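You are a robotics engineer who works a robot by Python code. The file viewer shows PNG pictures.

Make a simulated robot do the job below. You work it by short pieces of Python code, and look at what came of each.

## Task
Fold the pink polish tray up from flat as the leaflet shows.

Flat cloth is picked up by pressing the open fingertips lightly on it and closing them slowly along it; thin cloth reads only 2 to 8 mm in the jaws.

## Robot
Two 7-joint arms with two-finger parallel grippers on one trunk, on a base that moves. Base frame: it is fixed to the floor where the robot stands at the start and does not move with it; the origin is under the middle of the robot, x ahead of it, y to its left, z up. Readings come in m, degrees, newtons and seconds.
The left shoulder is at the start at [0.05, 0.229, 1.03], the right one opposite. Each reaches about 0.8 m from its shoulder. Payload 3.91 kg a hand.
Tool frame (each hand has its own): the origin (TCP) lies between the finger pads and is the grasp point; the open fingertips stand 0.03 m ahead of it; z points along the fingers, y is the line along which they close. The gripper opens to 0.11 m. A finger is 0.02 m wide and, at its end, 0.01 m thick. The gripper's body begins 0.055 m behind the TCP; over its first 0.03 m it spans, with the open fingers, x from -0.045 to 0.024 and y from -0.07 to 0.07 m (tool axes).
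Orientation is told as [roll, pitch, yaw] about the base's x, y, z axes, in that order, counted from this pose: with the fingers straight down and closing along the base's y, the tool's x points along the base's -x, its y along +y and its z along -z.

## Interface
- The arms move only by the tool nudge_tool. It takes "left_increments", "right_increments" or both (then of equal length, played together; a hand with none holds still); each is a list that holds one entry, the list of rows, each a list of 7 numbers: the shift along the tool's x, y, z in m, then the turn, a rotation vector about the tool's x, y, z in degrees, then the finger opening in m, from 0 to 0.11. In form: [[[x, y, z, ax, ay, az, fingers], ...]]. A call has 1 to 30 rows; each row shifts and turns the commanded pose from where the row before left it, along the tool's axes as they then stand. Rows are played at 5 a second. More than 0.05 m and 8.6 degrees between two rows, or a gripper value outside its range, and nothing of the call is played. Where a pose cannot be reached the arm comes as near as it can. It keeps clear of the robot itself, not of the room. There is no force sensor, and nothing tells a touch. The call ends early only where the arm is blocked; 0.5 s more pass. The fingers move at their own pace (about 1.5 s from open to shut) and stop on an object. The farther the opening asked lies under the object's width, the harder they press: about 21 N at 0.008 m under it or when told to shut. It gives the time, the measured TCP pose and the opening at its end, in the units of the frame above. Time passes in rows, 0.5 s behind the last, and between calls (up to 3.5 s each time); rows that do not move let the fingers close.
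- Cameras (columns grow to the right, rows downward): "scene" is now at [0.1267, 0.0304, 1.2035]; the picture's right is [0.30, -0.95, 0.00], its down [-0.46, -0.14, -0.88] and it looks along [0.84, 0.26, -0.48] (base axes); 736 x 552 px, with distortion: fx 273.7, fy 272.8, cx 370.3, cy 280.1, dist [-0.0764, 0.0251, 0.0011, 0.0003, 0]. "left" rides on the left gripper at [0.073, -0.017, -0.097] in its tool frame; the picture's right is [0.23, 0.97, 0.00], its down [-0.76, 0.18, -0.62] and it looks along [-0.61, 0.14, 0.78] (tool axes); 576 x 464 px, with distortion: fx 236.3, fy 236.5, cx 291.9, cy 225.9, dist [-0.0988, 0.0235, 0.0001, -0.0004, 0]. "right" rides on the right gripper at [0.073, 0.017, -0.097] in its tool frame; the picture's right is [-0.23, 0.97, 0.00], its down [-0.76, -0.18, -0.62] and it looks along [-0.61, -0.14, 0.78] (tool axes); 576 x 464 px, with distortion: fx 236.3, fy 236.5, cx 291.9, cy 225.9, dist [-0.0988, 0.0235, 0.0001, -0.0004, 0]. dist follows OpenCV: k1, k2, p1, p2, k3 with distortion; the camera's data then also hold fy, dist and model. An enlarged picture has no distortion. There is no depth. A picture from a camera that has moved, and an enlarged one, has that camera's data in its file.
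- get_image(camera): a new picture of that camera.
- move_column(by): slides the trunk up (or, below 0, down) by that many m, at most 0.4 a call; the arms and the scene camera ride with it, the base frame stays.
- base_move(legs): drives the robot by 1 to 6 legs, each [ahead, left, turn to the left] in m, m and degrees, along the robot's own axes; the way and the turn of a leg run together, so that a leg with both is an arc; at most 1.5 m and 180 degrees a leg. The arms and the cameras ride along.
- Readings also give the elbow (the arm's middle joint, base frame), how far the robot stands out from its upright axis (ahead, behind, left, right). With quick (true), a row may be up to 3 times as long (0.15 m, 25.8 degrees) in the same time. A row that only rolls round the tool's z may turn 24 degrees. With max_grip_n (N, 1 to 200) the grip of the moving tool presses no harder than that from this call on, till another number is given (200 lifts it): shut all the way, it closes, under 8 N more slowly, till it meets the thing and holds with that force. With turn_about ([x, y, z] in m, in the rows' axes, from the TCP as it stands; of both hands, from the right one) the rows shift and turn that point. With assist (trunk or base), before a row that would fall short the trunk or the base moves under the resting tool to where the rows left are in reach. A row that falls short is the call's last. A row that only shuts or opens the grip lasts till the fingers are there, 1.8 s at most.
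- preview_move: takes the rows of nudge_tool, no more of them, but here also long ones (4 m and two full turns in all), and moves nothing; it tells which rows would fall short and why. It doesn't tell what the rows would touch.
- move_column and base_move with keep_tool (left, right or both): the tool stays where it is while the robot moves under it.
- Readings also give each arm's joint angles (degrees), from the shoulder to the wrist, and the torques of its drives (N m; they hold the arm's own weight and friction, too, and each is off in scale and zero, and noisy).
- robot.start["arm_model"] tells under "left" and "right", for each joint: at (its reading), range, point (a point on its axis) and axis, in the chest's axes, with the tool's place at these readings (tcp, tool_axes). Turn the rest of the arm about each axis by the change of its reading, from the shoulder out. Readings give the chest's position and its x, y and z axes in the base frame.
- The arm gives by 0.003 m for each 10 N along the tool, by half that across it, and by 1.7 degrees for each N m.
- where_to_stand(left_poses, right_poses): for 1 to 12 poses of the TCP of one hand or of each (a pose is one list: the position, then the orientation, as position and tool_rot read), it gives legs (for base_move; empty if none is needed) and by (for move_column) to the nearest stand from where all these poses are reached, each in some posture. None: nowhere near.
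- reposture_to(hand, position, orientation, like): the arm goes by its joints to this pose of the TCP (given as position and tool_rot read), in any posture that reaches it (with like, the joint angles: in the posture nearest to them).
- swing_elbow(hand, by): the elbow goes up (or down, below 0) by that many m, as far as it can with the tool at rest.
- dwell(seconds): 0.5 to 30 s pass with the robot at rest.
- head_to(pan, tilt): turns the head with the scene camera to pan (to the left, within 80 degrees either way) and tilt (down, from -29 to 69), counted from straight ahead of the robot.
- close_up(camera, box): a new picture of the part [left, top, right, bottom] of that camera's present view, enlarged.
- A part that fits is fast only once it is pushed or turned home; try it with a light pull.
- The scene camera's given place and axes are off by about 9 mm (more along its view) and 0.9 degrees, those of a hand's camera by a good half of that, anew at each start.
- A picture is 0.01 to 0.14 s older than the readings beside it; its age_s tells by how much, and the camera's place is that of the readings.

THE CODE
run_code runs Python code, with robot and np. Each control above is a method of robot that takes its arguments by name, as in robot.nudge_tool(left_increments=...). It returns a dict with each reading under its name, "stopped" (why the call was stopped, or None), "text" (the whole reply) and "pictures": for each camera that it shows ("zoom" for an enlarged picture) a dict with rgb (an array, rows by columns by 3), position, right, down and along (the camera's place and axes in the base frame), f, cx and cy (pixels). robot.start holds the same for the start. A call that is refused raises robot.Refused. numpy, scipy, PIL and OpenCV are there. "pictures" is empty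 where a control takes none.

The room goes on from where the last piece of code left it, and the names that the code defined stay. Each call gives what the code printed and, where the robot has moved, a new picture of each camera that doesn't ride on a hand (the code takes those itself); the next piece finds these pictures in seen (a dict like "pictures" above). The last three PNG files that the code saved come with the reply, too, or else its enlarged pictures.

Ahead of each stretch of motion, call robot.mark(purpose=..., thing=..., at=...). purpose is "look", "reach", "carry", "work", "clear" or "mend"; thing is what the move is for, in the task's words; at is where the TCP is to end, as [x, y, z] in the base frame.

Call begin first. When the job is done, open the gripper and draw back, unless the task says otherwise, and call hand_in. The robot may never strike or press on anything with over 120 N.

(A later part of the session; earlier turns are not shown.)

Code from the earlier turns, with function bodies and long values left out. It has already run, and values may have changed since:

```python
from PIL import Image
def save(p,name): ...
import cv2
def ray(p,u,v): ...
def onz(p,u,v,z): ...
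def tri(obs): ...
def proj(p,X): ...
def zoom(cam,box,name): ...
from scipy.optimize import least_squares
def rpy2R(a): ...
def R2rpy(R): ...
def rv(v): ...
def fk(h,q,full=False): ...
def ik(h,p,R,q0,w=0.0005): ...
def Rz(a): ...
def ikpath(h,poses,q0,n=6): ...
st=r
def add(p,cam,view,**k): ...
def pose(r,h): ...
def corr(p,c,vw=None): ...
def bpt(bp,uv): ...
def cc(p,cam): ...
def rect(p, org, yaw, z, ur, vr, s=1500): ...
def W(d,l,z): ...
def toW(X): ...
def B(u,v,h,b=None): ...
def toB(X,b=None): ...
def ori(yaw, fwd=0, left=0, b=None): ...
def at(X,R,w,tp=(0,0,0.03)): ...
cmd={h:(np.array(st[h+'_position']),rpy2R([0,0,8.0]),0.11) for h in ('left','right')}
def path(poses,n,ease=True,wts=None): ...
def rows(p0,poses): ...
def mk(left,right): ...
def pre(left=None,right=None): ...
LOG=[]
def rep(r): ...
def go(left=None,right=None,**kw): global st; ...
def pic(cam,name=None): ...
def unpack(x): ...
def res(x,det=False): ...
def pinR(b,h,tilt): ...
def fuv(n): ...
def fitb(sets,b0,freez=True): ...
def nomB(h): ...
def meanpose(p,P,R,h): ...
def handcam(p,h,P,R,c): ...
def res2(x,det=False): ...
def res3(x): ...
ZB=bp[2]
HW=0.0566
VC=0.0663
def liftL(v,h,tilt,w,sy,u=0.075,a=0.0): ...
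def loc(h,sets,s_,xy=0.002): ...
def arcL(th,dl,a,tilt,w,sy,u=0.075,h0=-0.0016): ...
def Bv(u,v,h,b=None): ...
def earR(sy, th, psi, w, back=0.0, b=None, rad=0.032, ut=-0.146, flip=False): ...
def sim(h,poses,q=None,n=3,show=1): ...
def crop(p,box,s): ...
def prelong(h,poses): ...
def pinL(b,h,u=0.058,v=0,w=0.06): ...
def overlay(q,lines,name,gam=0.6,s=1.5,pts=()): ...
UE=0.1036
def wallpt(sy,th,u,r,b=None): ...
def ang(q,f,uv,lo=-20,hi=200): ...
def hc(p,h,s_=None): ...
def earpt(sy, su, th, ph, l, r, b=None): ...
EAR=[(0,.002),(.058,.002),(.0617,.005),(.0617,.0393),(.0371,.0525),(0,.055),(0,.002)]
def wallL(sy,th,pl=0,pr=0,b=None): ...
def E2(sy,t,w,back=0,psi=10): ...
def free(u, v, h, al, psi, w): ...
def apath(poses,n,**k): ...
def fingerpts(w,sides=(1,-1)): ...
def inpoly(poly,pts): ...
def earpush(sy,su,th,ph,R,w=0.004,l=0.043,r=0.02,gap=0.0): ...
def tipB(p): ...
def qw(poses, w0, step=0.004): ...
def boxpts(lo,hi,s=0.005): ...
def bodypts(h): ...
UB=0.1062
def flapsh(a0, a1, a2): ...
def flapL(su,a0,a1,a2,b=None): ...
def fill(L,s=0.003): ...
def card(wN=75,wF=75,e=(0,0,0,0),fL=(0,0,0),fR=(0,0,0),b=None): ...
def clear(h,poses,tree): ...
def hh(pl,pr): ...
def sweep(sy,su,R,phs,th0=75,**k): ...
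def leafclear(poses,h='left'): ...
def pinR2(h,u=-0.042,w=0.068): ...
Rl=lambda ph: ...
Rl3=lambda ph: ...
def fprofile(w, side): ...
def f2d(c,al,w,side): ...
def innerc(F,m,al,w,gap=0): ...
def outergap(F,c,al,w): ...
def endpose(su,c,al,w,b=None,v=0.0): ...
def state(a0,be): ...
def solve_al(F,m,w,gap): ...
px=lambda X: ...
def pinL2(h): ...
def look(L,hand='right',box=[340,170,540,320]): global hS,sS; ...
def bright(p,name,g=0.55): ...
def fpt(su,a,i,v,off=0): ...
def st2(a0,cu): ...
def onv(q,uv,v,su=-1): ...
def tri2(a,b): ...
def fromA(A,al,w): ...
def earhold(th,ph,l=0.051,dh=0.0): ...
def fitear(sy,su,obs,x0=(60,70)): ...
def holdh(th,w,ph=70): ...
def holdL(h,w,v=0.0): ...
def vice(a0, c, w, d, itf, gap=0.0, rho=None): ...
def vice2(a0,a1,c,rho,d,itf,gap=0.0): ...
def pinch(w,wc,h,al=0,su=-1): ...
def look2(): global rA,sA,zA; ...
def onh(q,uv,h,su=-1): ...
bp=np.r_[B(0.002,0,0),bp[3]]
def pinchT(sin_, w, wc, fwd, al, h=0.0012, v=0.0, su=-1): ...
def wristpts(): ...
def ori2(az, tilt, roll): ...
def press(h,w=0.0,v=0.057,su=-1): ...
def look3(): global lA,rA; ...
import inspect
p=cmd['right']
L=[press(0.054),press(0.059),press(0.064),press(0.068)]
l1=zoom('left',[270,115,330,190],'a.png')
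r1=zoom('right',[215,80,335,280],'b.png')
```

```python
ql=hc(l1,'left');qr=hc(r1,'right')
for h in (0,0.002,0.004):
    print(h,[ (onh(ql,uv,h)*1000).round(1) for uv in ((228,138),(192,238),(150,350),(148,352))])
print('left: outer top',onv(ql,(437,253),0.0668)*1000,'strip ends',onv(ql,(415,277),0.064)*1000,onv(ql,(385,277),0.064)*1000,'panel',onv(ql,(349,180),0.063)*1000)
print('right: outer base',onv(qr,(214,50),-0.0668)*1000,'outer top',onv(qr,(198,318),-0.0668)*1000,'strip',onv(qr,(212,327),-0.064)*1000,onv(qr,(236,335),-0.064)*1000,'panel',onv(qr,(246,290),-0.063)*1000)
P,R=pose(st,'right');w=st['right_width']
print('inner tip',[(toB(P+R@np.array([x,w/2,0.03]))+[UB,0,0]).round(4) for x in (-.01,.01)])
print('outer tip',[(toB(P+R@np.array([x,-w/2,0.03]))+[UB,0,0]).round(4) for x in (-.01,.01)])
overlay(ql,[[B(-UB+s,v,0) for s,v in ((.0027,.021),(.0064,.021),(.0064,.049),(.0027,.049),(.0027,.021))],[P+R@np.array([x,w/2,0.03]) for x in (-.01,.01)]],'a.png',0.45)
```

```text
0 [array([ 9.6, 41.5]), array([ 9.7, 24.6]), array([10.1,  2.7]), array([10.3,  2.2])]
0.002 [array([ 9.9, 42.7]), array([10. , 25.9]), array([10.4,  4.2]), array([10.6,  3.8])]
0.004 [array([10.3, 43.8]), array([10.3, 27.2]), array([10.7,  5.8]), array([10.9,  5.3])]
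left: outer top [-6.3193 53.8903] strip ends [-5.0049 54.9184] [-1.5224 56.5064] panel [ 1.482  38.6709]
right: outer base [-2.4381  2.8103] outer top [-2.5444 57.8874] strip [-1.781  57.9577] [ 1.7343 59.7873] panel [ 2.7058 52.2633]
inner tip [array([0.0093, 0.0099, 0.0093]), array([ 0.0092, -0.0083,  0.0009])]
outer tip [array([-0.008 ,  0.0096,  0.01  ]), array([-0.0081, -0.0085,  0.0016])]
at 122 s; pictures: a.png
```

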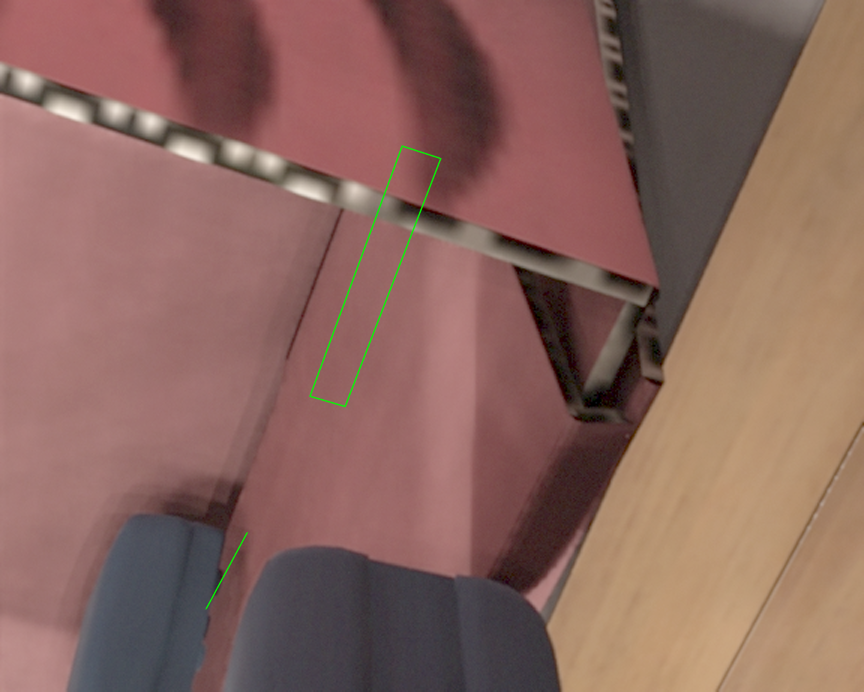

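```python
z1=zoom('scene',[250,258,266,274],'a.png');
z2=zoom('scene',[260,236,276,252],'b.png');
def crop(z,name,g=0.8):
    Image.fromarray(np.clip(255*(z['rgb']/255.)**g,0,255).astype(np.uint8)).save(name)
z1=zoom('scene',[245,260,270,285],'a.png');crop(z1,'a.png')
z2=zoom('scene',[257,233,282,258],'b.png');crop(z2,'b.png')
z3=zoom('left',[0,60,90,180],'c.png');bright(z3,'c.png',0.6)
```

```text
at 122 s; pictures: a.png, b.png, c.png
```

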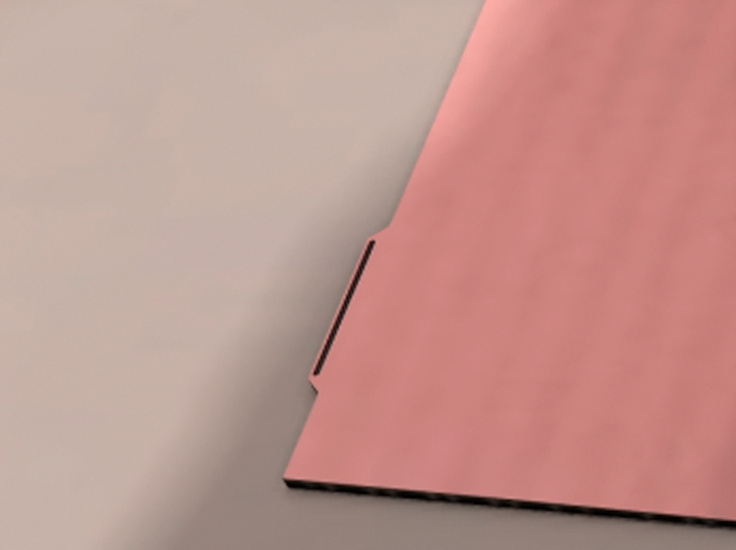

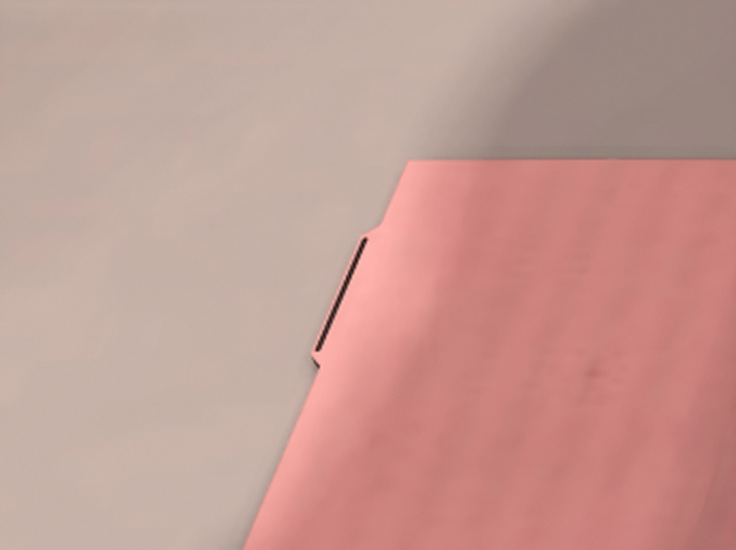

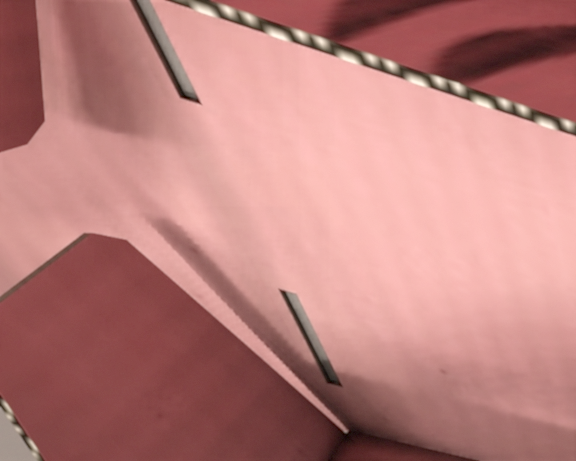

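```python
q1=cc(z1,'scene');q2=cc(z2,'scene')
f=lambda q,uv,h=0:(toB(onz(q,*uv,ZB+h))[:2]*1000).round(1)
print('near: corner',f(q1,(283,479)),'tab base',f(q1,(318,392)),f(q1,(390,225)),'tip',f(q1,(308,378)),f(q1,(369,238)),'bead',f(q1,(316,374)),f(q1,(373,242)))
print('far: corner',f(q2,(408,160)),'tab base',f(q2,(320,366)),f(q2,(381,226)),'tip',f(q2,(311,355)),f(q2,(361,236)),'bead',f(q2,(318,350)),f(q2,(365,239)))
z4=zoom('scene',[275,265,335,305],'a.png');crop(z4,'a.png')
z5=zoom('scene',[285,225,345,265],'b.png');crop(z5,'b.png')
```

```text
near: corner [220.2 -55.1] tab base [220.3 -42.2] [219.8 -16.2] tip [222.2 -40.2] [221.7 -18.3] bead [221.4 -39.5] [221.1 -18.9]
far: corner [218.7  66.6] tab base [219.3  27.9] [218.8  53.8] tip [221.1  29.8] [220.9  51.9] bead [220.4  30.7] [220.2  51.3]
at 122 s; pictures: a.png, b.png
```

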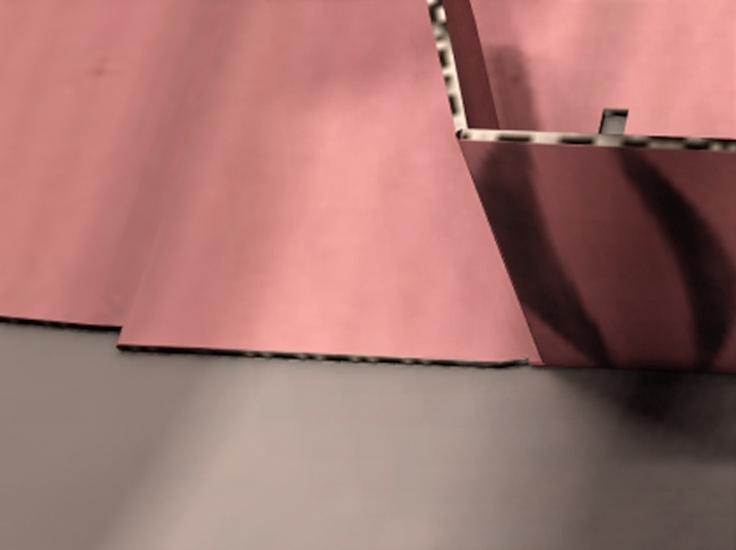

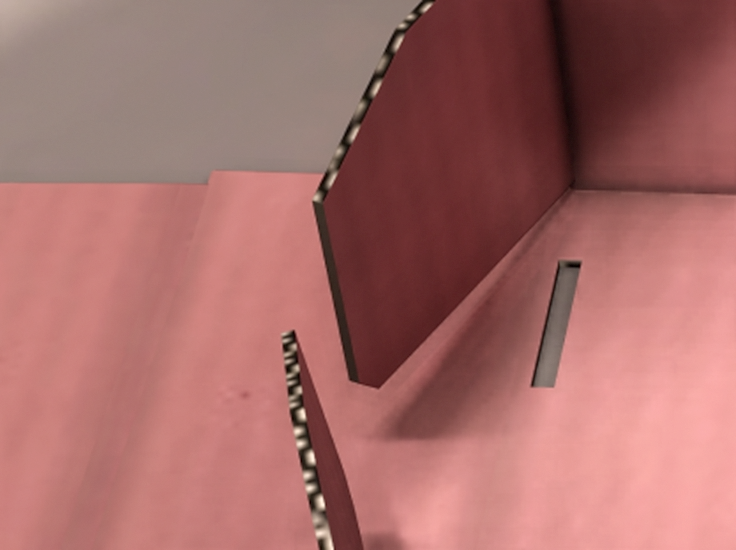

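```python
q4=cc(z4,'scene');q5=cc(z5,'scene')
print('near step',f(q4,(118,345)),f(q4,(124,326)),'base crease',f(q4,(527,359)),f(q4,(510,362)),'wall end',f(q4,(545,364),-0.0008))
print('far step',f(q5,(213,171)),f(q5,(208,185)),'line2',f(q5,(182,186)),'corner',f(q5,(572,188)),'slot',[f(q5,uv) for uv in ((559,261),(582,262),(531,387),(554,388))])
z6=zoom('scene',[290,232,312,248],'a.png')
a=z6['rgb'].astype(float);g=a.mean(2);g=cv2.GaussianBlur(g,(0,0),2)-cv2.GaussianBlur(g,(0,0),15)
Image.fromarray(np.clip(128+g*20,0,255).astype(np.uint8)).save('a.png')
z7=zoom('scene',[274,278,298,296],'b.png')
a=z7['rgb'].astype(float);g=a.mean(2);g=cv2.GaussianBlur(g,(0,0),2)-cv2.GaussianBlur(g,(0,0),15)
Image.fromarray(np.clip(128+g*20,0,255).astype(np.uint8)).save('b.png')
crop(z7,'c.png')
```

```text
near step [160.3 -62.2] [160.3 -59. ] base crease [103.2 -62.2] [105.5 -62.8] wall end [100.8 -62.4]
far step [158.5  71.7] [158.6  68.4] line2 [162.8  68. ] corner [99.1 69.8] slot [array([98.8, 52.9]), array([95.1, 52.8]), array([99.1, 25.3]), array([95.6, 25.2])]
at 122 s; pictures: a.png, b.png, c.png
```

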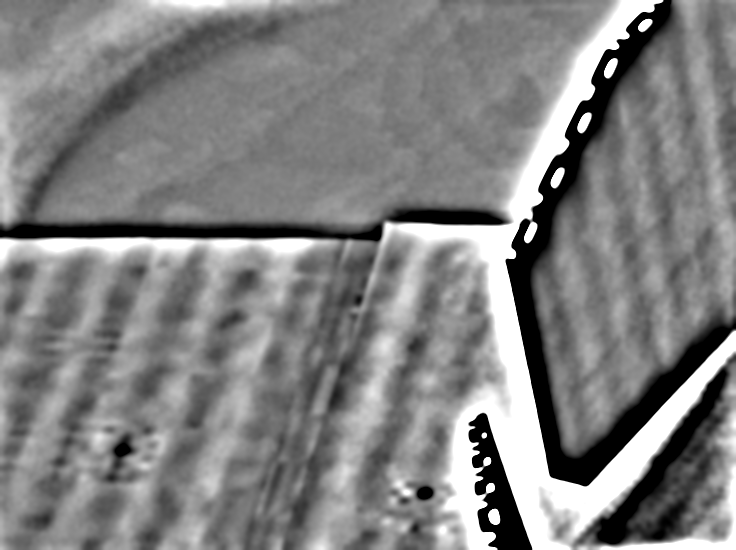

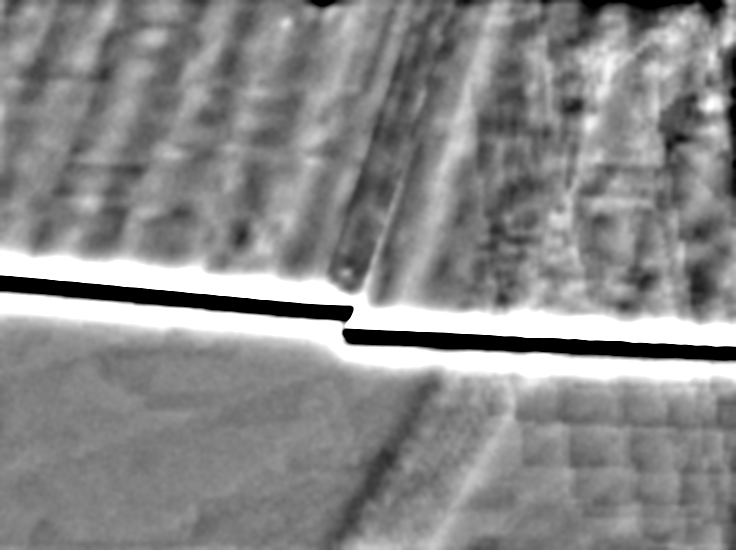

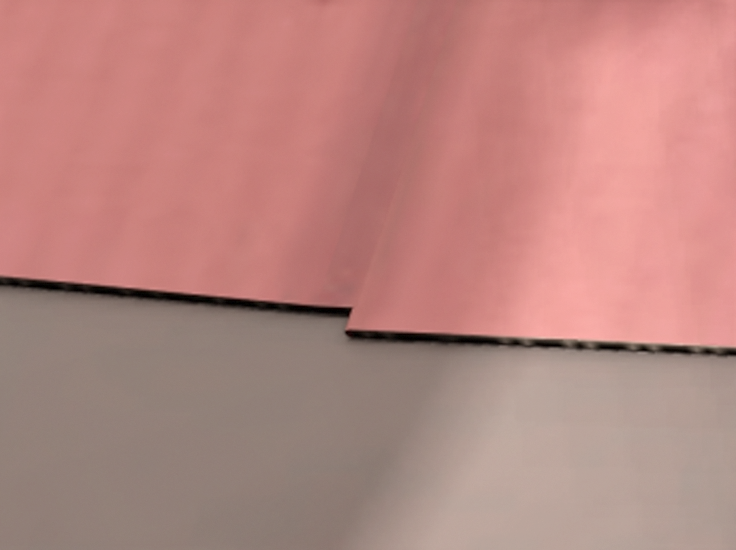

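```python
import linecache
fn=go.__code__.co_filename;print(fn,press.__code__.co_filename,look3.__code__.co_filename)
ks=[k for k in linecache.cache.keys() if not k.endswith('.py') or 'site-packages' not in k]
print(len(ks),ks[-8:])
```

```text
code19 code97 code100
114 ['code106', 'code107', 'code108', 'code109', 'code110', 'code111', 'code112', 'code113']
at 122 s; pictures: none, as the robot has not moved
```

```python
qr=hc(rA,'right')
def sl_(q,a,b,v):
    A=onv(q,a,v)*1000;B_=onv(q,b,v)*1000;d=B_-A;return A.round(1),B_.round(1),round(np.degrees(np.arctan2(d[1],d[0])),1),round(np.linalg.norm(d),1)
print('pressed+pinched',sl_(qr,(200,296),(278,291),-0.0637),'outer top',onv(qr,(171,275),-.0668)*1000,onv(qr,(172,5),-.0668)*1000)
print('pressed, open  ',sl_(qr,(201,293),(272,288),-0.0637),'outer top',onv(qr,(166,275),-.0668)*1000)
print('free           ',sl_(qr,(112,300),(183,316),-0.0637),'outer top',onv(qr,(82,272),-.0668)*1000,onv(qr,(90,5),-.0668)*1000)
print('near wall',ang(qr,lambda a:wallpt(-1,a,-UE,HW),(92,200)),ang(qr,lambda a:wallpt(-1,a,-UE,HW),(178,216)),ang(qr,lambda a:wallpt(-1,a,-UE,HW),(200,257)))
print(EAR)
for c,r_ in LOG[-6:]:
    print(r_['time'],((toB(pose(r_,'left')[0])-toB(c['left'][0]))*1000).round(1),(toB(pose(r_,'left')[0]+pose(r_,'left')[1]@[.01,.0042,.03])*1000+[UB*1000,0,0]).round(1),r_['left_joint torques'],r_['chest position'])
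rZ=zoom('right',[232,205,272,240],'a.png');bright(rZ,'a.png',0.4)
lZ=zoom('left',[305,140,337,168],'b.png');bright(lZ,'b.png',0.4)
```

```text
pressed+pinched (array([ 2.7, 58.8]), array([ 7. , 59.3]), np.float64(5.9), np.float64(4.3)) outer top [ 2.3555 59.1321] [ 2.0308 41.6739]
pressed, open   (array([ 2.8, 58.7]), array([ 6.7, 59.1]), np.float64(5.6), np.float64(3.9)) outer top [ 2.0862 59.0844]
free            (array([-2.2, 58.2]), array([ 1.8, 59.9]), np.float64(22.1), np.float64(4.4)) outer top [-2.5287 58.0909] [-2.9869 40.4713]
near wall (84.75, 59.8) (89.5, 2.2) (93.75, 6.2)
[(0, 0.002), (0.058, 0.002), (0.0617, 0.005), (0.0617, 0.0393), (0.0371, 0.0525), (0, 0.055), (0, 0.002)]
113.1 [-1.1  0.   3.7] [234.6   4.2  47.6] [10.15, -0.03, 4.39, -0.67, 0.16, 0.03, -0.02] [0.2353, 0.0405, 1.0303]
116.8 [ 0.6 -2.6  0.1] [ 4.8 54.4 67.1] [14.14, 1.5, 4.28, -0.6, 0.18, -0.13, 0.02] [0.2348, 0.0383, 1.0279]
118.2 [0.1 0.  4.8] [ 4.2 57.  57.8] [10.38, 0.51, 1.91, -1.13, -0.41, 0.01, -0.02] [0.2344, 0.0383, 1.028]
119.1 [0.7 0.6 7. ] [ 4.6 57.6 56. ] [8.6, 1.73, 0.72, -1.14, -0.89, 0.46, 0.0] [0.234, 0.0398, 1.0263]
120.5 [-0.3  0.4  7. ] [ 3.7 57.4 56. ] [9.38, 1.43, 0.98, -1.0, -0.75, 0.28, 0.03] [0.2339, 0.0398, 1.0262]
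121.9 [-0.   1.   0.6] [ 4.1 58.  68.6] [14.82, 1.33, 4.18, -0.73, 0.18, -0.3, 0.03] [0.2358, 0.0406, 1.0287]
at 122 s; pictures: a.png, b.png
```

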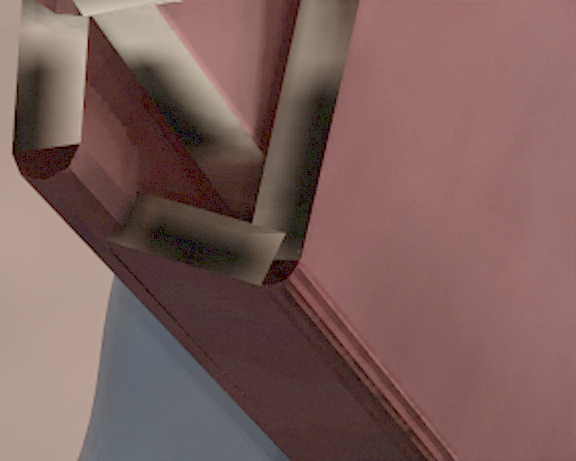

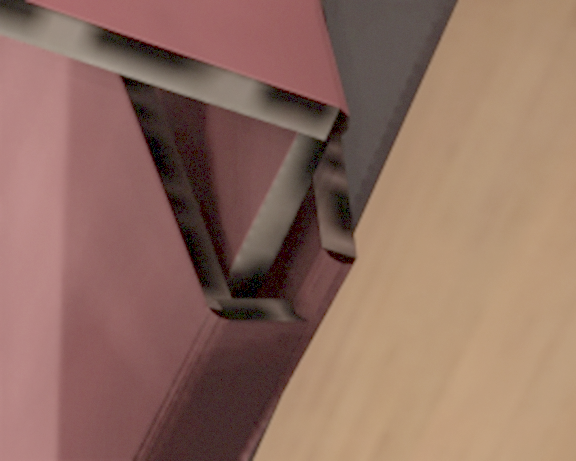

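```python
gR=pinchT(0.0052,0.0077,0.0062,25,-2.5)
def pressF(R,F,h0=0.0562,v=0.055,s=0.0045,y=0.0035,out=4,su=-1):
    # commanded pose for a force F (N), 'out' degrees outward of straight down, at the strip's inner edge
    f=F*Bv(su*np.sin(np.radians(out)),0,-np.cos(np.radians(out)));ft=R.T@f;d=R@(ft*[.00015,.00015,.0003])
    return at(B(su*(UB-s),v,h0)+d,R,0.0,(0.01,y,0.03))
for az,tl in ((78,13),(62,14.5),(55,15.6),(48,17)):
    R=ori2(az,tl,-175+az);p=pressF(R,0)
    q,e,ea=ik('left',Rz(8).T@(p[0]-np.array(st['chest position'])),Rz(8).T@p[1],np.array(st['left_joint angles']))
    print(az,tl,'y',toB(bp[:3]+R[:,1]).round(3),'x',toB(bp[:3]+R[:,0]).round(3),'hh',hh(p,gR),hh(p,(gR[0],gR[1],0.012)),e,q.round(0),(toB(pressF(R,55)[0])-toB(p[0])).round(4))
```

```text
78 13 y [-0.996  0.09   0.027] x [ 0.082  0.971 -0.223] hh 30 30 3.1129770209868335e-08 [  93.  -13.  -90.   44.  105.  -97. -121.] [-0.001  -0.0018 -0.0161]
62 14.5 y [-0.99   0.098  0.098] x [ 0.073  0.97  -0.23 ] hh 30 30 1.2299398655461597e-07 [  92.   -9.  -89.   48.  105.  -94. -120.] [-0.0015 -0.0018 -0.016 ]
55 15.6 y [-0.986  0.102  0.134] x [ 0.069  0.97  -0.233] hh 30 30 1.6180735203018833e-07 [  92.   -8.  -88.   50.  106.  -92. -119.] [-0.0018 -0.0018 -0.016 ]
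48 17 y [-0.979  0.107  0.176] x [ 0.064  0.97  -0.233] hh 30 30 2.0162395739598505e-07 [  91.   -6.  -87.   53.  106.  -91. -119.] [-0.0021 -0.0017 -0.0159]
at 122 s; pictures: none, as the robot has not moved
```

```python
RP2=ori2(48,17,-175+48)
pF=lambda F,h0=0.0562:pressF(RP2,F,h0,0.055,0.0036,0.0058)
Pl_=path([cmd['left'],pF(0,0.0625)],3)+[pF(0,0.0595),pF(3,0.0575),pF(12),pF(22),pF(31),pF(39),pF(40)]
Pr_=[(gR[0],gR[1],0.0062)]*len(Pl_)
print([hh(p,gR) for p in Pl_]);pre(Pl_,Pr_)
robot.mark(purpose='mend',thing='right end wall of the tray: press the tabs home into the slots',at=[float(x) for x in Pl_[-1][0]])
go(Pl_,Pr_);st40=st
def look4():
    global lA,rA
    lA=zoom('left',[255,120,340,200],'a.png');bright(lA,'a.png',0.5)
    rA=zoom('right',[238,195,283,240],'b.png');bright(rA,'b.png',0.4)
look4()
```

```text
[35, 33, 32, 31, 30, 28, 26, 25, 24, 24]
every row is in reach
t 124.6 stopped None chest [0.2353, 0.0393, 1.0333]
left meas-cmd mm (blank u,v,h) [ 1.5  1.4 11.8] deg [-0.49 -0.48 -0.1 ] w 0.0 q [90.3, -5.1, -86.9, 53.7, 105.2, -89.7, -119.4] tq [5.88, -0.59, -0.94, 0.09, -0.69, 0.06, 0.05]
right meas-cmd mm (blank u,v,h) [-0.7  1.3  0.7] deg [ 0.82 -0.03  0.02] w 0.0067 q [71.5, 35.6, -80.1, 123.4, -128.4, 97.8, -93.7] tq [11.74, 0.7, 6.04, 1.49, 0.0, 0.34, -0.16]
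at 125 s; pictures: scene, a.png, b.png
```

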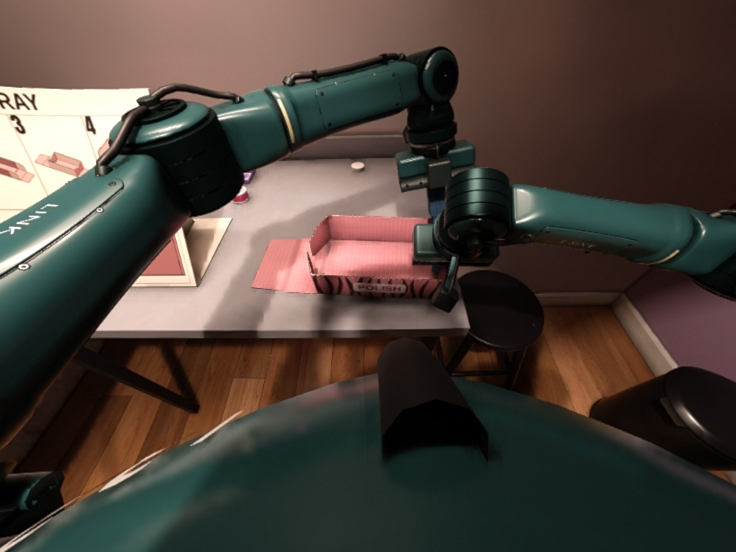

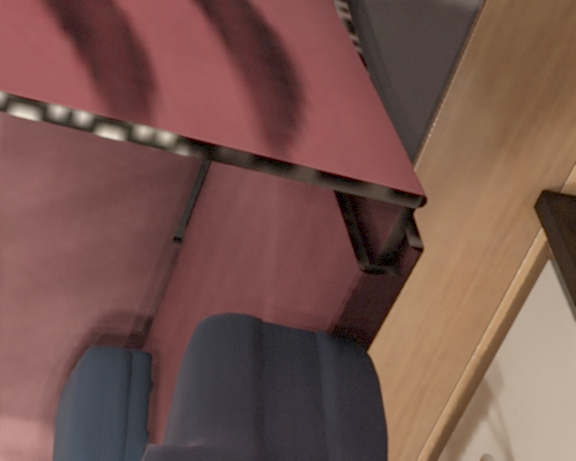

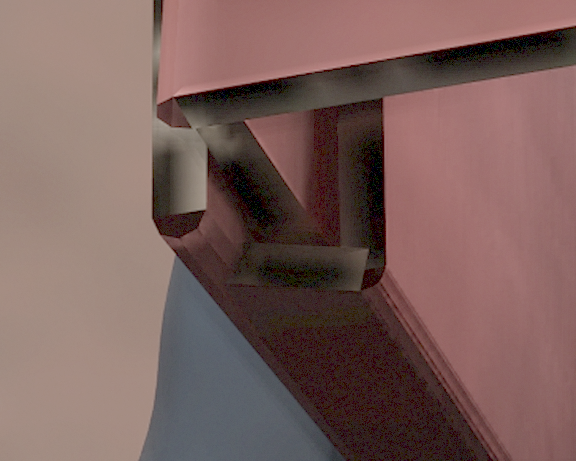

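```python
qr=hc(rA,'right');ql=hc(lA,'left')
print('strip',sl_(qr,(228,286),(362,290),-0.0637),sl_(qr,(245,243),(368,249),-0.0637),'outer top',onv(qr,(180,212),-.0668)*1000)
print('panel',sl_(qr,(384,268),(383,100),-0.0637))
print('ear near',onv(qr,(225,125),-0.073)*1000)
sZ=zoom('scene',[285,200,455,305],'a.png');qs=cc(sZ,'scene')
overlay(qs,wallL(1,82,70,89)+wallL(-1,82,70,89),'a.png')
lZ=zoom('left',[295,145,325,180],'b.png');bright(lZ,'b.png',0.4)
lY=zoom('left',[270,140,300,185],'c.png');bright(lY,'c.png',0.45)
```

```text
strip (array([ 2.5, 59.3]), array([ 6.6, 60.2]), np.float64(12.3), np.float64(4.2)) (array([ 3., 58.]), array([ 6.8, 58.9]), np.float64(13.7), np.float64(3.9)) outer top [ 2.2316 58.4194]
panel (array([ 7.3, 59.7]), array([ 7.5, 53.9]), np.float64(-88.3), np.float64(5.7))
ear near [ 5.9361 59.8255]
at 125 s; pictures: a.png, b.png, c.png
```

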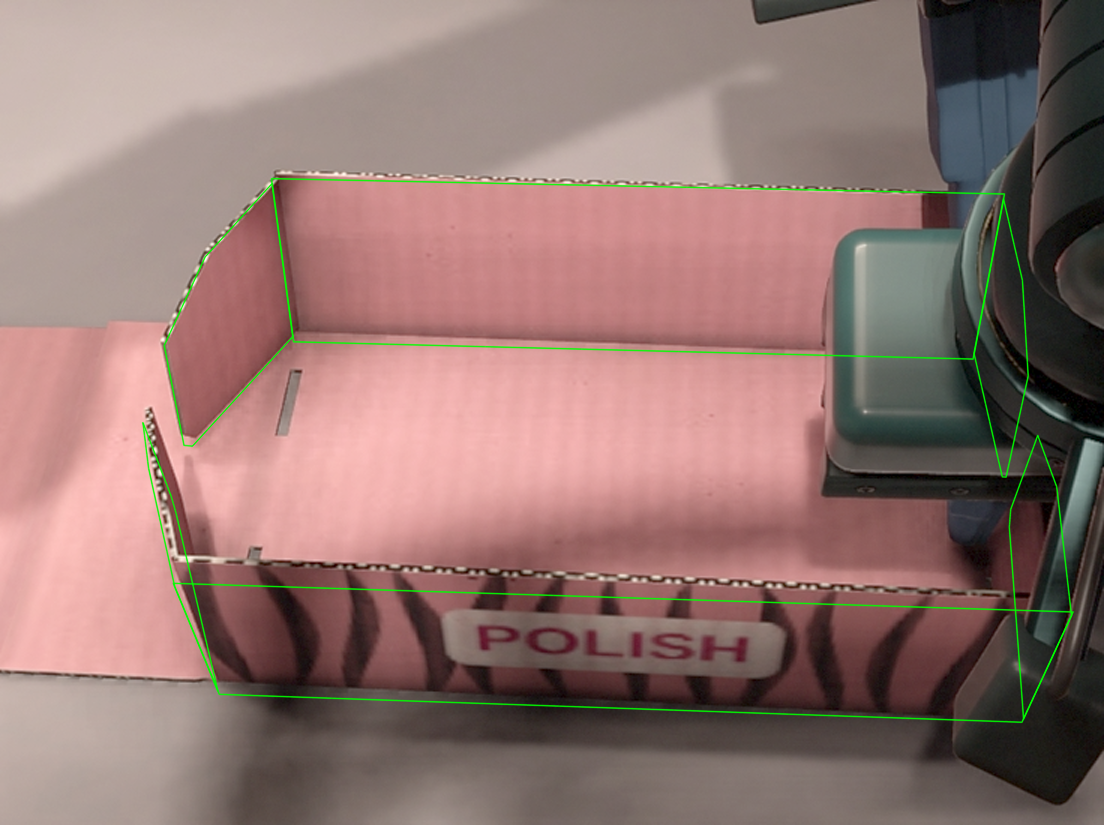

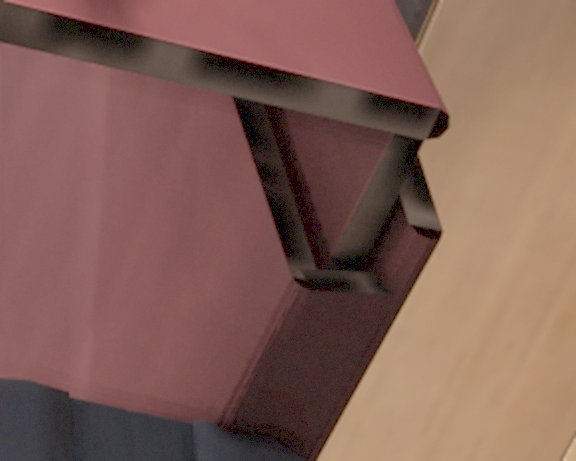

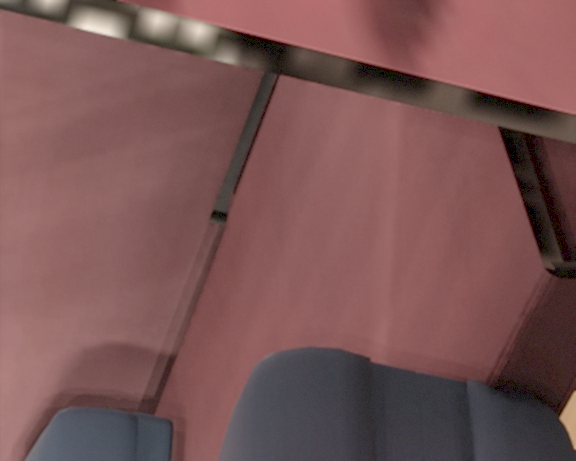

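```python
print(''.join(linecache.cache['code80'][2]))
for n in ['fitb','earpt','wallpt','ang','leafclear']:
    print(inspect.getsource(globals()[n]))
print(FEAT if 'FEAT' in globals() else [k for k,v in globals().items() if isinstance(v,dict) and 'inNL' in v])
for c,r_ in LOG[-24:]:
    P,R=pose(r_,'left');print(r_['time'],(toB(c['left'][0]+c['left'][1]@[0,0,.03])*1000).round(1),c['left'][2],r_['left_width'],r_['right_width'],round(c['right'][2],4))
```

```text
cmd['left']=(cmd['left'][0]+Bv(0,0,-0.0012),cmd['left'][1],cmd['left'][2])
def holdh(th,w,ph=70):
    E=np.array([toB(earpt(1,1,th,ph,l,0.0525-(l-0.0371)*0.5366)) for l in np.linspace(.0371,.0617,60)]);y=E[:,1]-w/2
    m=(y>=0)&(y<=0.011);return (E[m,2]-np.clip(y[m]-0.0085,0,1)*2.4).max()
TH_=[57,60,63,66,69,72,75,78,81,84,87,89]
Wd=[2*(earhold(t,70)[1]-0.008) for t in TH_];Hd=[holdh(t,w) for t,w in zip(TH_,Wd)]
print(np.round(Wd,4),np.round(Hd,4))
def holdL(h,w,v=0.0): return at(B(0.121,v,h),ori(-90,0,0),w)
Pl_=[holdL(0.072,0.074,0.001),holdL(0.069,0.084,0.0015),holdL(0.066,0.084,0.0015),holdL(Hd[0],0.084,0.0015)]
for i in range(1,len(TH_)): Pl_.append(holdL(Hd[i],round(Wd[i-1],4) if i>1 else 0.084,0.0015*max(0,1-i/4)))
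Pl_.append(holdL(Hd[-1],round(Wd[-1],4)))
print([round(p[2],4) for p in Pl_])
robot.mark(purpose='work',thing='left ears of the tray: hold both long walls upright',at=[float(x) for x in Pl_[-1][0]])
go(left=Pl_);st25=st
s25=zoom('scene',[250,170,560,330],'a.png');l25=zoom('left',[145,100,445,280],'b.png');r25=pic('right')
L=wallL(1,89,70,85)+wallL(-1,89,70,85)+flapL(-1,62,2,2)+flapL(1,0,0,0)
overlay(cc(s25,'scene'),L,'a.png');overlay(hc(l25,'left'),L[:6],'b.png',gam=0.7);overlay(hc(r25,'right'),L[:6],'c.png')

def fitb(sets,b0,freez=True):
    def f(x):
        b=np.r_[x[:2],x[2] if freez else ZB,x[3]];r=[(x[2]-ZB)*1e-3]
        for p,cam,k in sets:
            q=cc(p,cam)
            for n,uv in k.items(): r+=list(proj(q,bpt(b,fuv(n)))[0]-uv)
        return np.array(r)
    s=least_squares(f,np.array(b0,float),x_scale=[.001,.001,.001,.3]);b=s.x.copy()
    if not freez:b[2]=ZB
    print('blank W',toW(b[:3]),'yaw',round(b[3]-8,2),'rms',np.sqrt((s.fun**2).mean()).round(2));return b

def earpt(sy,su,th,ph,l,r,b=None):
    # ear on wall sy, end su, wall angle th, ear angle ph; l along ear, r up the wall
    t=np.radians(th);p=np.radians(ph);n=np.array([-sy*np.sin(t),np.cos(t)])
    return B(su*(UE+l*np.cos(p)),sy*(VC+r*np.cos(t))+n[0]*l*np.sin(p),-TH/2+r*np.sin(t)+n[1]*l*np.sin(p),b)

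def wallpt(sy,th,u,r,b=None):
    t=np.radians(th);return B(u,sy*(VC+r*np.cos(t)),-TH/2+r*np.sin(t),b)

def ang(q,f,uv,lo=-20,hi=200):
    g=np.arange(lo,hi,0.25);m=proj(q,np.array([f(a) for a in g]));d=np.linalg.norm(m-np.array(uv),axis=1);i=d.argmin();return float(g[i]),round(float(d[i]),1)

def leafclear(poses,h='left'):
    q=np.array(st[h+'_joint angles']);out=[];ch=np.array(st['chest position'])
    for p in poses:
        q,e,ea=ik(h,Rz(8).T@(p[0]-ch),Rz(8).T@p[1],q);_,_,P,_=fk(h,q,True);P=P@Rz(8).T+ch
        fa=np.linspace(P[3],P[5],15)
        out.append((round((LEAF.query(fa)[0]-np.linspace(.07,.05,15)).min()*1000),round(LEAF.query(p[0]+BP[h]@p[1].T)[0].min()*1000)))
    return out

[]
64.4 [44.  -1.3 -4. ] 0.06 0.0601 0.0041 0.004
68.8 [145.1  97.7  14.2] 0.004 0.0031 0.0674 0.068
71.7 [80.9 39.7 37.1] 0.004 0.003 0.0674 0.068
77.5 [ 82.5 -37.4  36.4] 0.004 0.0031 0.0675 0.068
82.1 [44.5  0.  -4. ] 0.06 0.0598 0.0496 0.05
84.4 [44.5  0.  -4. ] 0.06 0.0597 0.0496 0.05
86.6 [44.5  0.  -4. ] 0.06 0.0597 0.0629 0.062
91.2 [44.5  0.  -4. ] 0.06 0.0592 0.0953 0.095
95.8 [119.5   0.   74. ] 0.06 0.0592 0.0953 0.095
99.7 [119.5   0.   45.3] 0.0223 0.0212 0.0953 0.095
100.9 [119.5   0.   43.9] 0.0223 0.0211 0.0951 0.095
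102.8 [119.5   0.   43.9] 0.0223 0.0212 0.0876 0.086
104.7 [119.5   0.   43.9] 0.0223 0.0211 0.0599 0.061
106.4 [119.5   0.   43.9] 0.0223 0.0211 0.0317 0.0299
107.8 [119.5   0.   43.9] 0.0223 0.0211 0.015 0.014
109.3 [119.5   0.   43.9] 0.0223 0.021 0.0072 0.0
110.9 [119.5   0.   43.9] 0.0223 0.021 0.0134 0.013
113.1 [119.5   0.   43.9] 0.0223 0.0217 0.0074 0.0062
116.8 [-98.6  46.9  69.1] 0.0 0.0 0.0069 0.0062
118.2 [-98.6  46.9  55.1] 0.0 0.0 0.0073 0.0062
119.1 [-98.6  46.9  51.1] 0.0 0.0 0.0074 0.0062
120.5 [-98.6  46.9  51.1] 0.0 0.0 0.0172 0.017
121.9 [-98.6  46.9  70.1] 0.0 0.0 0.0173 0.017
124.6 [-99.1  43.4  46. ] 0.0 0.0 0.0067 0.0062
at 125 s; pictures: none, as the robot has not moved
```

```python
s41=zoom('scene',[240,205,360,300],'a.png');bright(s41,'a.png',0.75)
print({n:np.round(fuv(n),4) for n in ('inNL','inFL','saFL','sbFL')})
```

```text
{'inNL': array([ 0.223 , -0.0608]), 'inFL': array([0.223 , 0.0608]), 'saFL': array([0.1013, 0.0212]), 'sbFL': array([0.1013, 0.0489])}
at 125 s; pictures: a.png
```

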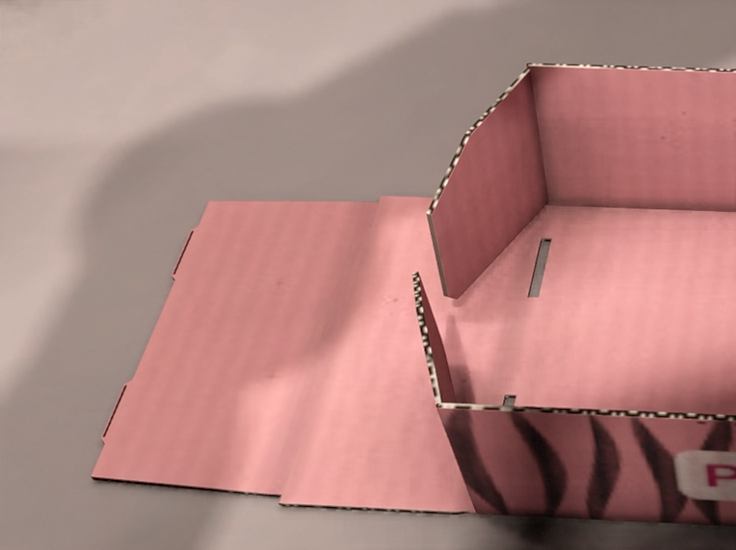

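```python
b=fitb([(s41,'scene',dict(inNL=(92,477),inFL=(208,201),saFL=(534,296),sbFL=(546,239)))],bp,False);print(toB(b[:3]),b[3]-bp[3],toB(B(0.121,0,0,b)),toB(B(-UB,0,0,b)))
qs=cc(s41,'scene')
bp0=bp.copy();bp=b.copy()
eN=fitear(-1,1,[(qs,(0,HW),(439,405)),(qs,(.0617,.0393),(416,273))],(82,70))
eF=fitear(1,1,[(qs,(0,HW),(530,66)),(qs,(.0617,.0393),(430,212)),(qs,(.0617,.005),(445,296))],(82,70))
bp=bp0.copy()
for t in (80,82,85,88,90,91.2): print(t,[ (w,round(holdh(t,w),4)) for w in (0.04,0.03,0.0223) if earhold(t,70,0.0617)[1]<w/2+0.008],earhold(t,70,0.0617).round(4))
```

```text
blank W [0.1278 0.1316 0.7816] yaw -4.03 rms 0.81
[-0.      0.0033  0.    ] -0.791206628428256 [0.121  0.0049 0.    ] [-0.1062  0.0018  0.    ]
wall,ear [84.5 70. ] [-0.8 -0.1  0.   0.2]
wall,ear [83.9 68.5] [-2.2 -2.6 -1.6 -0.1  1.3  1.2]
80 [(0.04, np.float64(0.0524)), (0.03, np.float64(0.0506)), (0.0223, np.float64(0.0492))] [0.1247 0.016  0.048 ]
82 [(0.04, np.float64(0.0517)), (0.03, np.float64(0.0497)), (0.0223, np.float64(0.0482))] [0.1247 0.0144 0.0462]
85 [(0.04, np.float64(0.051)), (0.03, np.float64(0.0487)), (0.0223, np.float64(0.0468))] [0.1247 0.012  0.0434]
88 [(0.04, np.float64(0.0504)), (0.03, np.float64(0.0476)), (0.0223, np.float64(0.0456))] [0.1247 0.0097 0.0405]
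90 [(0.04, np.float64(0.0499)), (0.03, np.float64(0.047)), (0.0223, np.float64(0.0449))] [0.1247 0.0083 0.0385]
91.2 [(0.04, np.float64(0.0498)), (0.03, np.float64(0.0468)), (0.0223, np.float64(0.0445))] [0.1247 0.0075 0.0373]
at 125 s; pictures: none, as the robot has not moved
```

```python
TH2=[81,84,87,90,91.5]
Wd2=[2*(earhold(t,70)[1]-0.008) for t in TH2];Hd2=[holdh(t,w) for t,w in zip(TH2,Wd2)]
print(np.round(Wd2,4),np.round(Hd2,4))
tr=card(82,82,(70,89,70,89),fR=(90,70,110),b=b)
hovE=holdL(0.060,0.035,0.0045)
Pl_=[pF(20),pF(0,0.060)]
Pl_+=qw(apath([Pl_[-1],at(B(-0.075,0.058,0.088),ori(-168,-12,-4),0.0),at(B(0.04,0.045,0.09),ori(-128,-5,0),0.035),at(B(0.114,0.008,0.074),ori(-94,0,0),0.035),hovE],13,wts=[2.8,7,6,1.8]),0.0,0.01)
print([hh(p,cmd['right']) for p in Pl_],clear('left',Pl_,tr),leafclear(Pl_),[round(p[2],4) for p in Pl_]);pre(Pl_)
robot.mark(purpose='mend',thing='left ears of the tray: bring both long walls upright again',at=[float(x) for x in hovE[0]])
go(left=Pl_);st41=st
l41=zoom('left',[165,120,425,280],'b.png');s41=zoom('scene',[270,195,350,305],'a.png');bright(s41,'a.png',0.7);bright(l41,'b.png',0.7)
```

```text
[0.036  0.0307 0.0256 0.0208 0.0184] [0.0512 0.0491 0.0469 0.0445 0.0432]
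[27, 31, 39, 42, 44, 48, 52, 56, 64, 74, 83, 90, 97, 103, 106, 107, 108] [(0, 61), (4, 70), (12, 82), (23, 97), (31, 108), (32, 112), (32, 114), (33, 116), (34, 116), (36, 117), (34, 116), (37, 114), (31, 110), (22, 106), (19, 102), (14, 95), (8, 89)] [(140, 322), (142, 323), (149, 329), (158, 329), (164, 324), (152, 310), (136, 290), (123, 256), (115, 220), (111, 189), (107, 164), (106, 142), (106, 128), (107, 121), (108, 114), (106, 111), (104, 109)] [0.0, 0.0, 0.0, 0.0, 0.0, 0.0, 0.0121, 0.0121, 0.0121, 0.0121, 0.035, 0.035, 0.035, 0.035, 0.035, 0.035, 0.035]
every row is in reach
t 128.3 stopped None chest [0.2355, 0.0395, 1.0289]
left meas-cmd mm (blank u,v,h) [-0.8  0.1 -0.8] deg [ 0.11 -0.09  0.13] w 0.035 q [101.3, 33.0, -98.5, 100.7, 98.8, -86.2, -26.4] tq [12.42, -0.44, 5.87, -1.57, -0.07, -0.1, -0.07]
right meas-cmd mm (blank u,v,h) [-0.6  1.1  1.1] deg [ 1.   -0.02  0.  ] w 0.0062 q [71.9, 35.5, -79.7, 123.7, -127.9, 98.3, -93.6] tq [11.55, 0.99, 5.04, 0.6, -0.19, 0.46, -0.14]
at 128 s; pictures: scene, a.png, b.png
```

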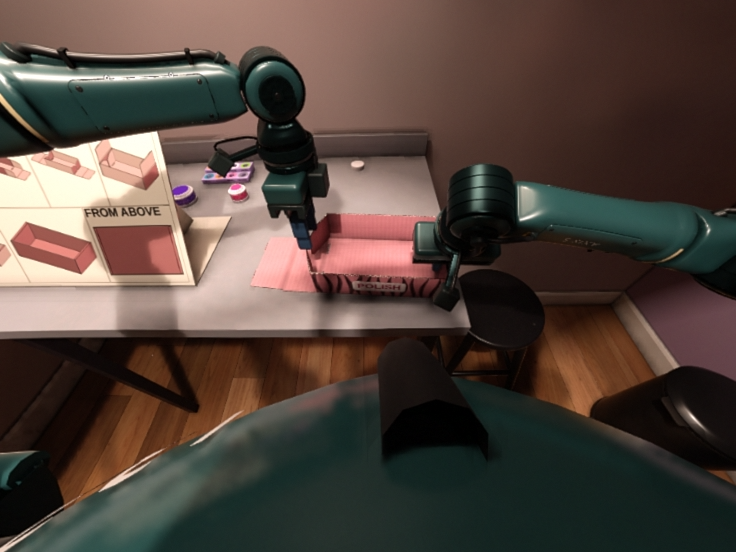

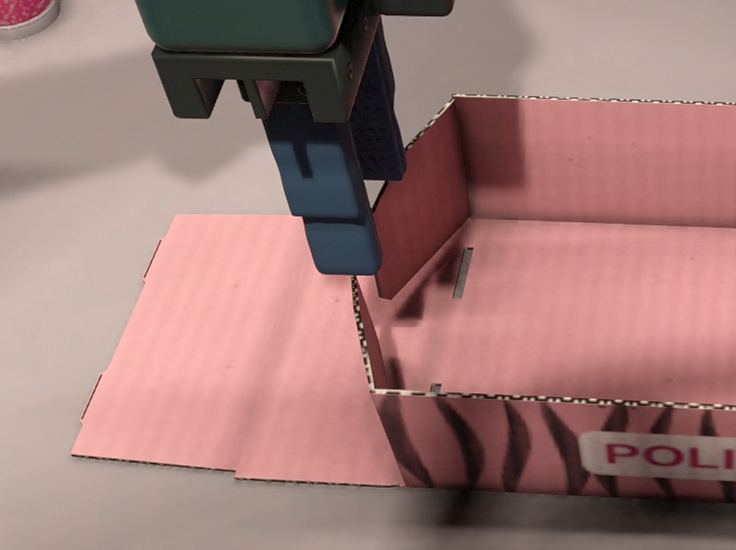

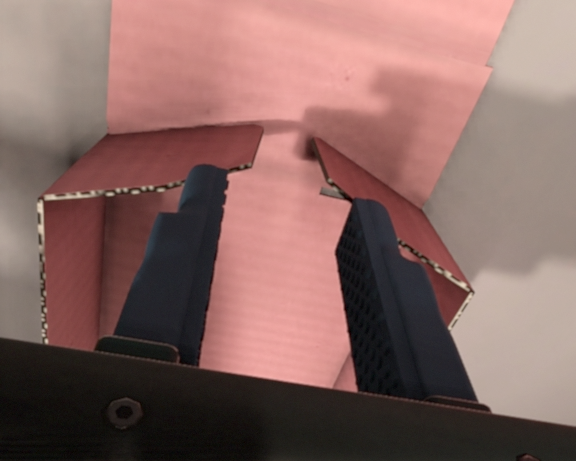

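```python
ql=hc(l41,'left',st41)
obs=[(-1,(0,0.055),(40,199)),(-1,(.0617,.0393),(251,166)),(-1,(.0617,.005),(262,128)),(1,(0,0.055),(472,290)),(1,(.0617,.0393),(328,181)),(1,(.0617,.005),(313,139))]
def f_(x):
    bb=np.r_[B(x[0],x[1],0,b),b[3]];r=[]
    for sy,(l,r_),uv in obs: r+=list(proj(ql,earpt(sy,1,x[2+(sy>0)],x[4+(sy>0)],l,r_,bb))[0]-uv)
    r+=list(proj(ql,B(UB,-VC,0,bb))[0]-(108,134))+list(proj(ql,B(UB,VC,0,bb))[0]-(426,206))
    return np.array(r)*np.r_[np.ones(12),np.ones(4)*0.3]
s_=least_squares(f_,[0,0,82,82,70,70],x_scale=[.001,.001,1,1,1,1]);print(s_.x.round(4),s_.fun.round(1))
x=s_.x;bb=np.r_[B(x[0],x[1],0,b),b[3]]
print([toB(earpt(sy,1,x[2+(sy>0)],x[4+(sy>0)],0.051,0.045,bb)).round(4) for sy in (-1,1)])
P,R=meanpose(l41,*pose(st41,'left'),'left');print(toB(P+R@[0,0,.03]),toB(cmd['left'][0]+cmd['left'][1]@[0,0,.03]))
```

```text
[ 0.0005  0.0013 84.3516 85.1521 69.6641 69.0812] [ 0.2  1.4 -0.9  0.1  1.  -0.   1.3  0.3 -0.7  0.2 -0.7 -1.3 -0.3 -1.3  0.2 -0.5]
[array([ 0.1221, -0.0168,  0.0487]), array([0.1219, 0.0289, 0.0481])]
[0.1205 0.0057 0.0596] [0.121  0.0045 0.06  ]
at 128 s; pictures: none, as the robot has not moved
```

```python
Pl_=[holdL(h,w,0.0048) for h,w in ((0.0545,0.031),(0.0503,0.031),(0.0478,0.031),(0.0455,0.026),(0.0436,0.0215),(0.0425,0.018),(0.0425,0.018))]
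robot.mark(purpose='mend',thing='left ears of the tray: bring both long walls upright again',at=[float(x) for x in Pl_[-1][0]])
go(left=Pl_);st42=st
l42=zoom('left',[165,120,425,280],'b.png');bright(l42,'b.png',0.7)
rA=zoom('right',[238,195,283,240],'a.png');bright(rA,'a.png',0.4)
```

```text
t 129.7 stopped None chest [0.2351, 0.0393, 1.029]
left meas-cmd mm (blank u,v,h) [-1.   1.   3.9] deg [ 0.22 -0.28  0.13] w 0.0179 q [99.7, 33.2, -99.1, 101.1, 97.0, -84.8, -26.1] tq [10.4, 0.72, 3.76, -1.05, -0.1, -0.12, -0.06]
right meas-cmd mm (blank u,v,h) [ 0.3 -0.5  0.2] deg [ 0.9   0.07 -0.04] w 0.0062 q [71.9, 35.5, -79.7, 123.7, -127.9, 98.4, -93.6] tq [11.15, 0.92, 5.06, 0.51, -0.04, 0.29, -0.12]
at 130 s; pictures: scene, b.png, a.png
```

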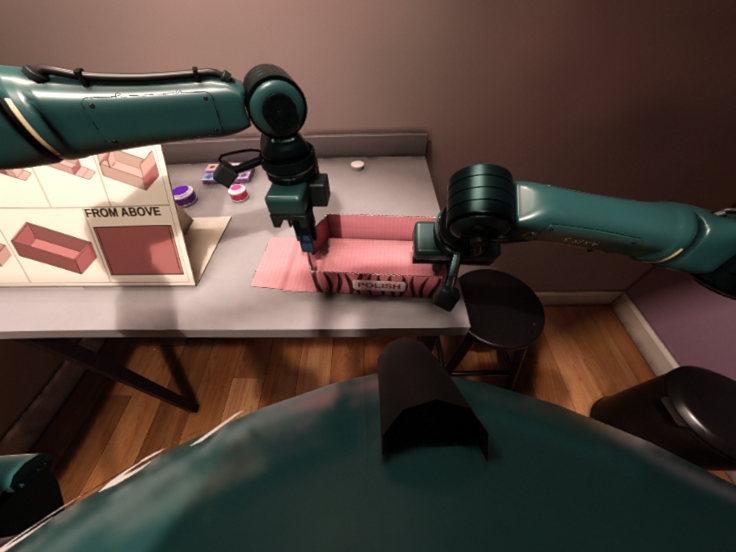

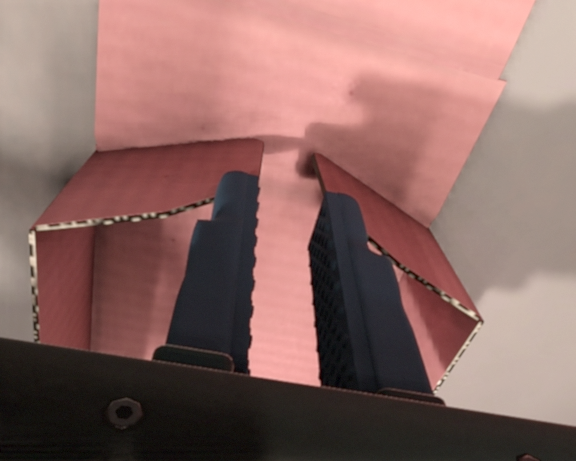

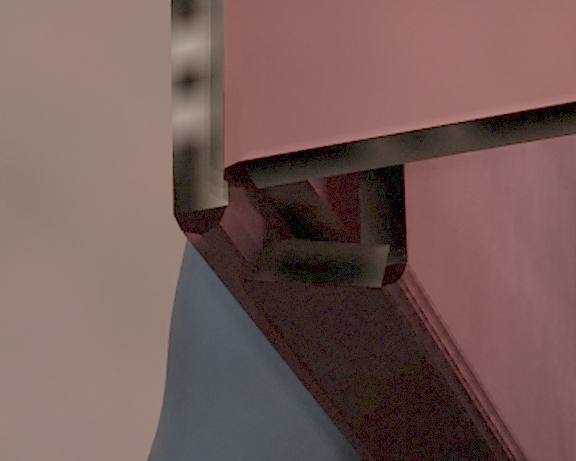

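```python
qr=hc(rA,'right');ql=hc(l42,'left',st42)
print('strip',sl_(qr,(248,280),(380,287),-0.0637),sl_(qr,(266,239),(388,245),-0.0637),'outer top',onv(qr,(200,209),-.0668)*1000)
def fitwalls(ql,obs,cor,b_):
    def f_(x):
        bb=np.r_[B(x[0],x[1],0,b_),b_[3]];r=[]
        for sy,(l,r_),uv in obs: r+=list(proj(ql,earpt(sy,1,x[2+(sy>0)],x[4+(sy>0)],l,r_,bb))[0]-uv)
        r+=list(0.3*(proj(ql,B(UB,-VC,0,bb))[0]-cor[0]))+list(0.3*(proj(ql,B(UB,VC,0,bb))[0]-cor[1]))
        return np.array(r)
    s_=least_squares(f_,[0,0,82,82,70,70],x_scale=[.001,.001,1,1,1,1]);print(s_.x.round(4),s_.fun.round(1));return s_.x
x=fitwalls(ql,[(-1,(0,0.055),(33,231)),(-1,(.0617,.005),(262,142)),(1,(0,0.055),(480,320)),(1,(.0617,.0393),(326,193)),(1,(.0617,.005),(315,154))],[(96,152),(430,227)],b)
rB=zoom('right',[215,80,335,280],'b.png');bright(rB,'b.png',0.45)
s42=zoom('scene',[280,205,345,300],'a.png');bright(s42,'a.png',0.6)
```

```text
strip (array([ 2.3, 58.2]), array([ 6.5, 59.2]), np.float64(13.8), np.float64(4.2)) (array([ 2.9, 56.9]), array([ 6.8, 57.8]), np.float64(13.8), np.float64(3.9)) outer top [ 2.0091 57.2768]
[-0.0012  0.0021 86.8154 87.9333 68.7089 67.6735] [-0.3  0.4  1.1 -0.2 -2.2 -1.3  0.8  4.2  0.3 -3.8  0.5 -1.1  1.1 -0.8]
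at 130 s; pictures: b.png, a.png
```

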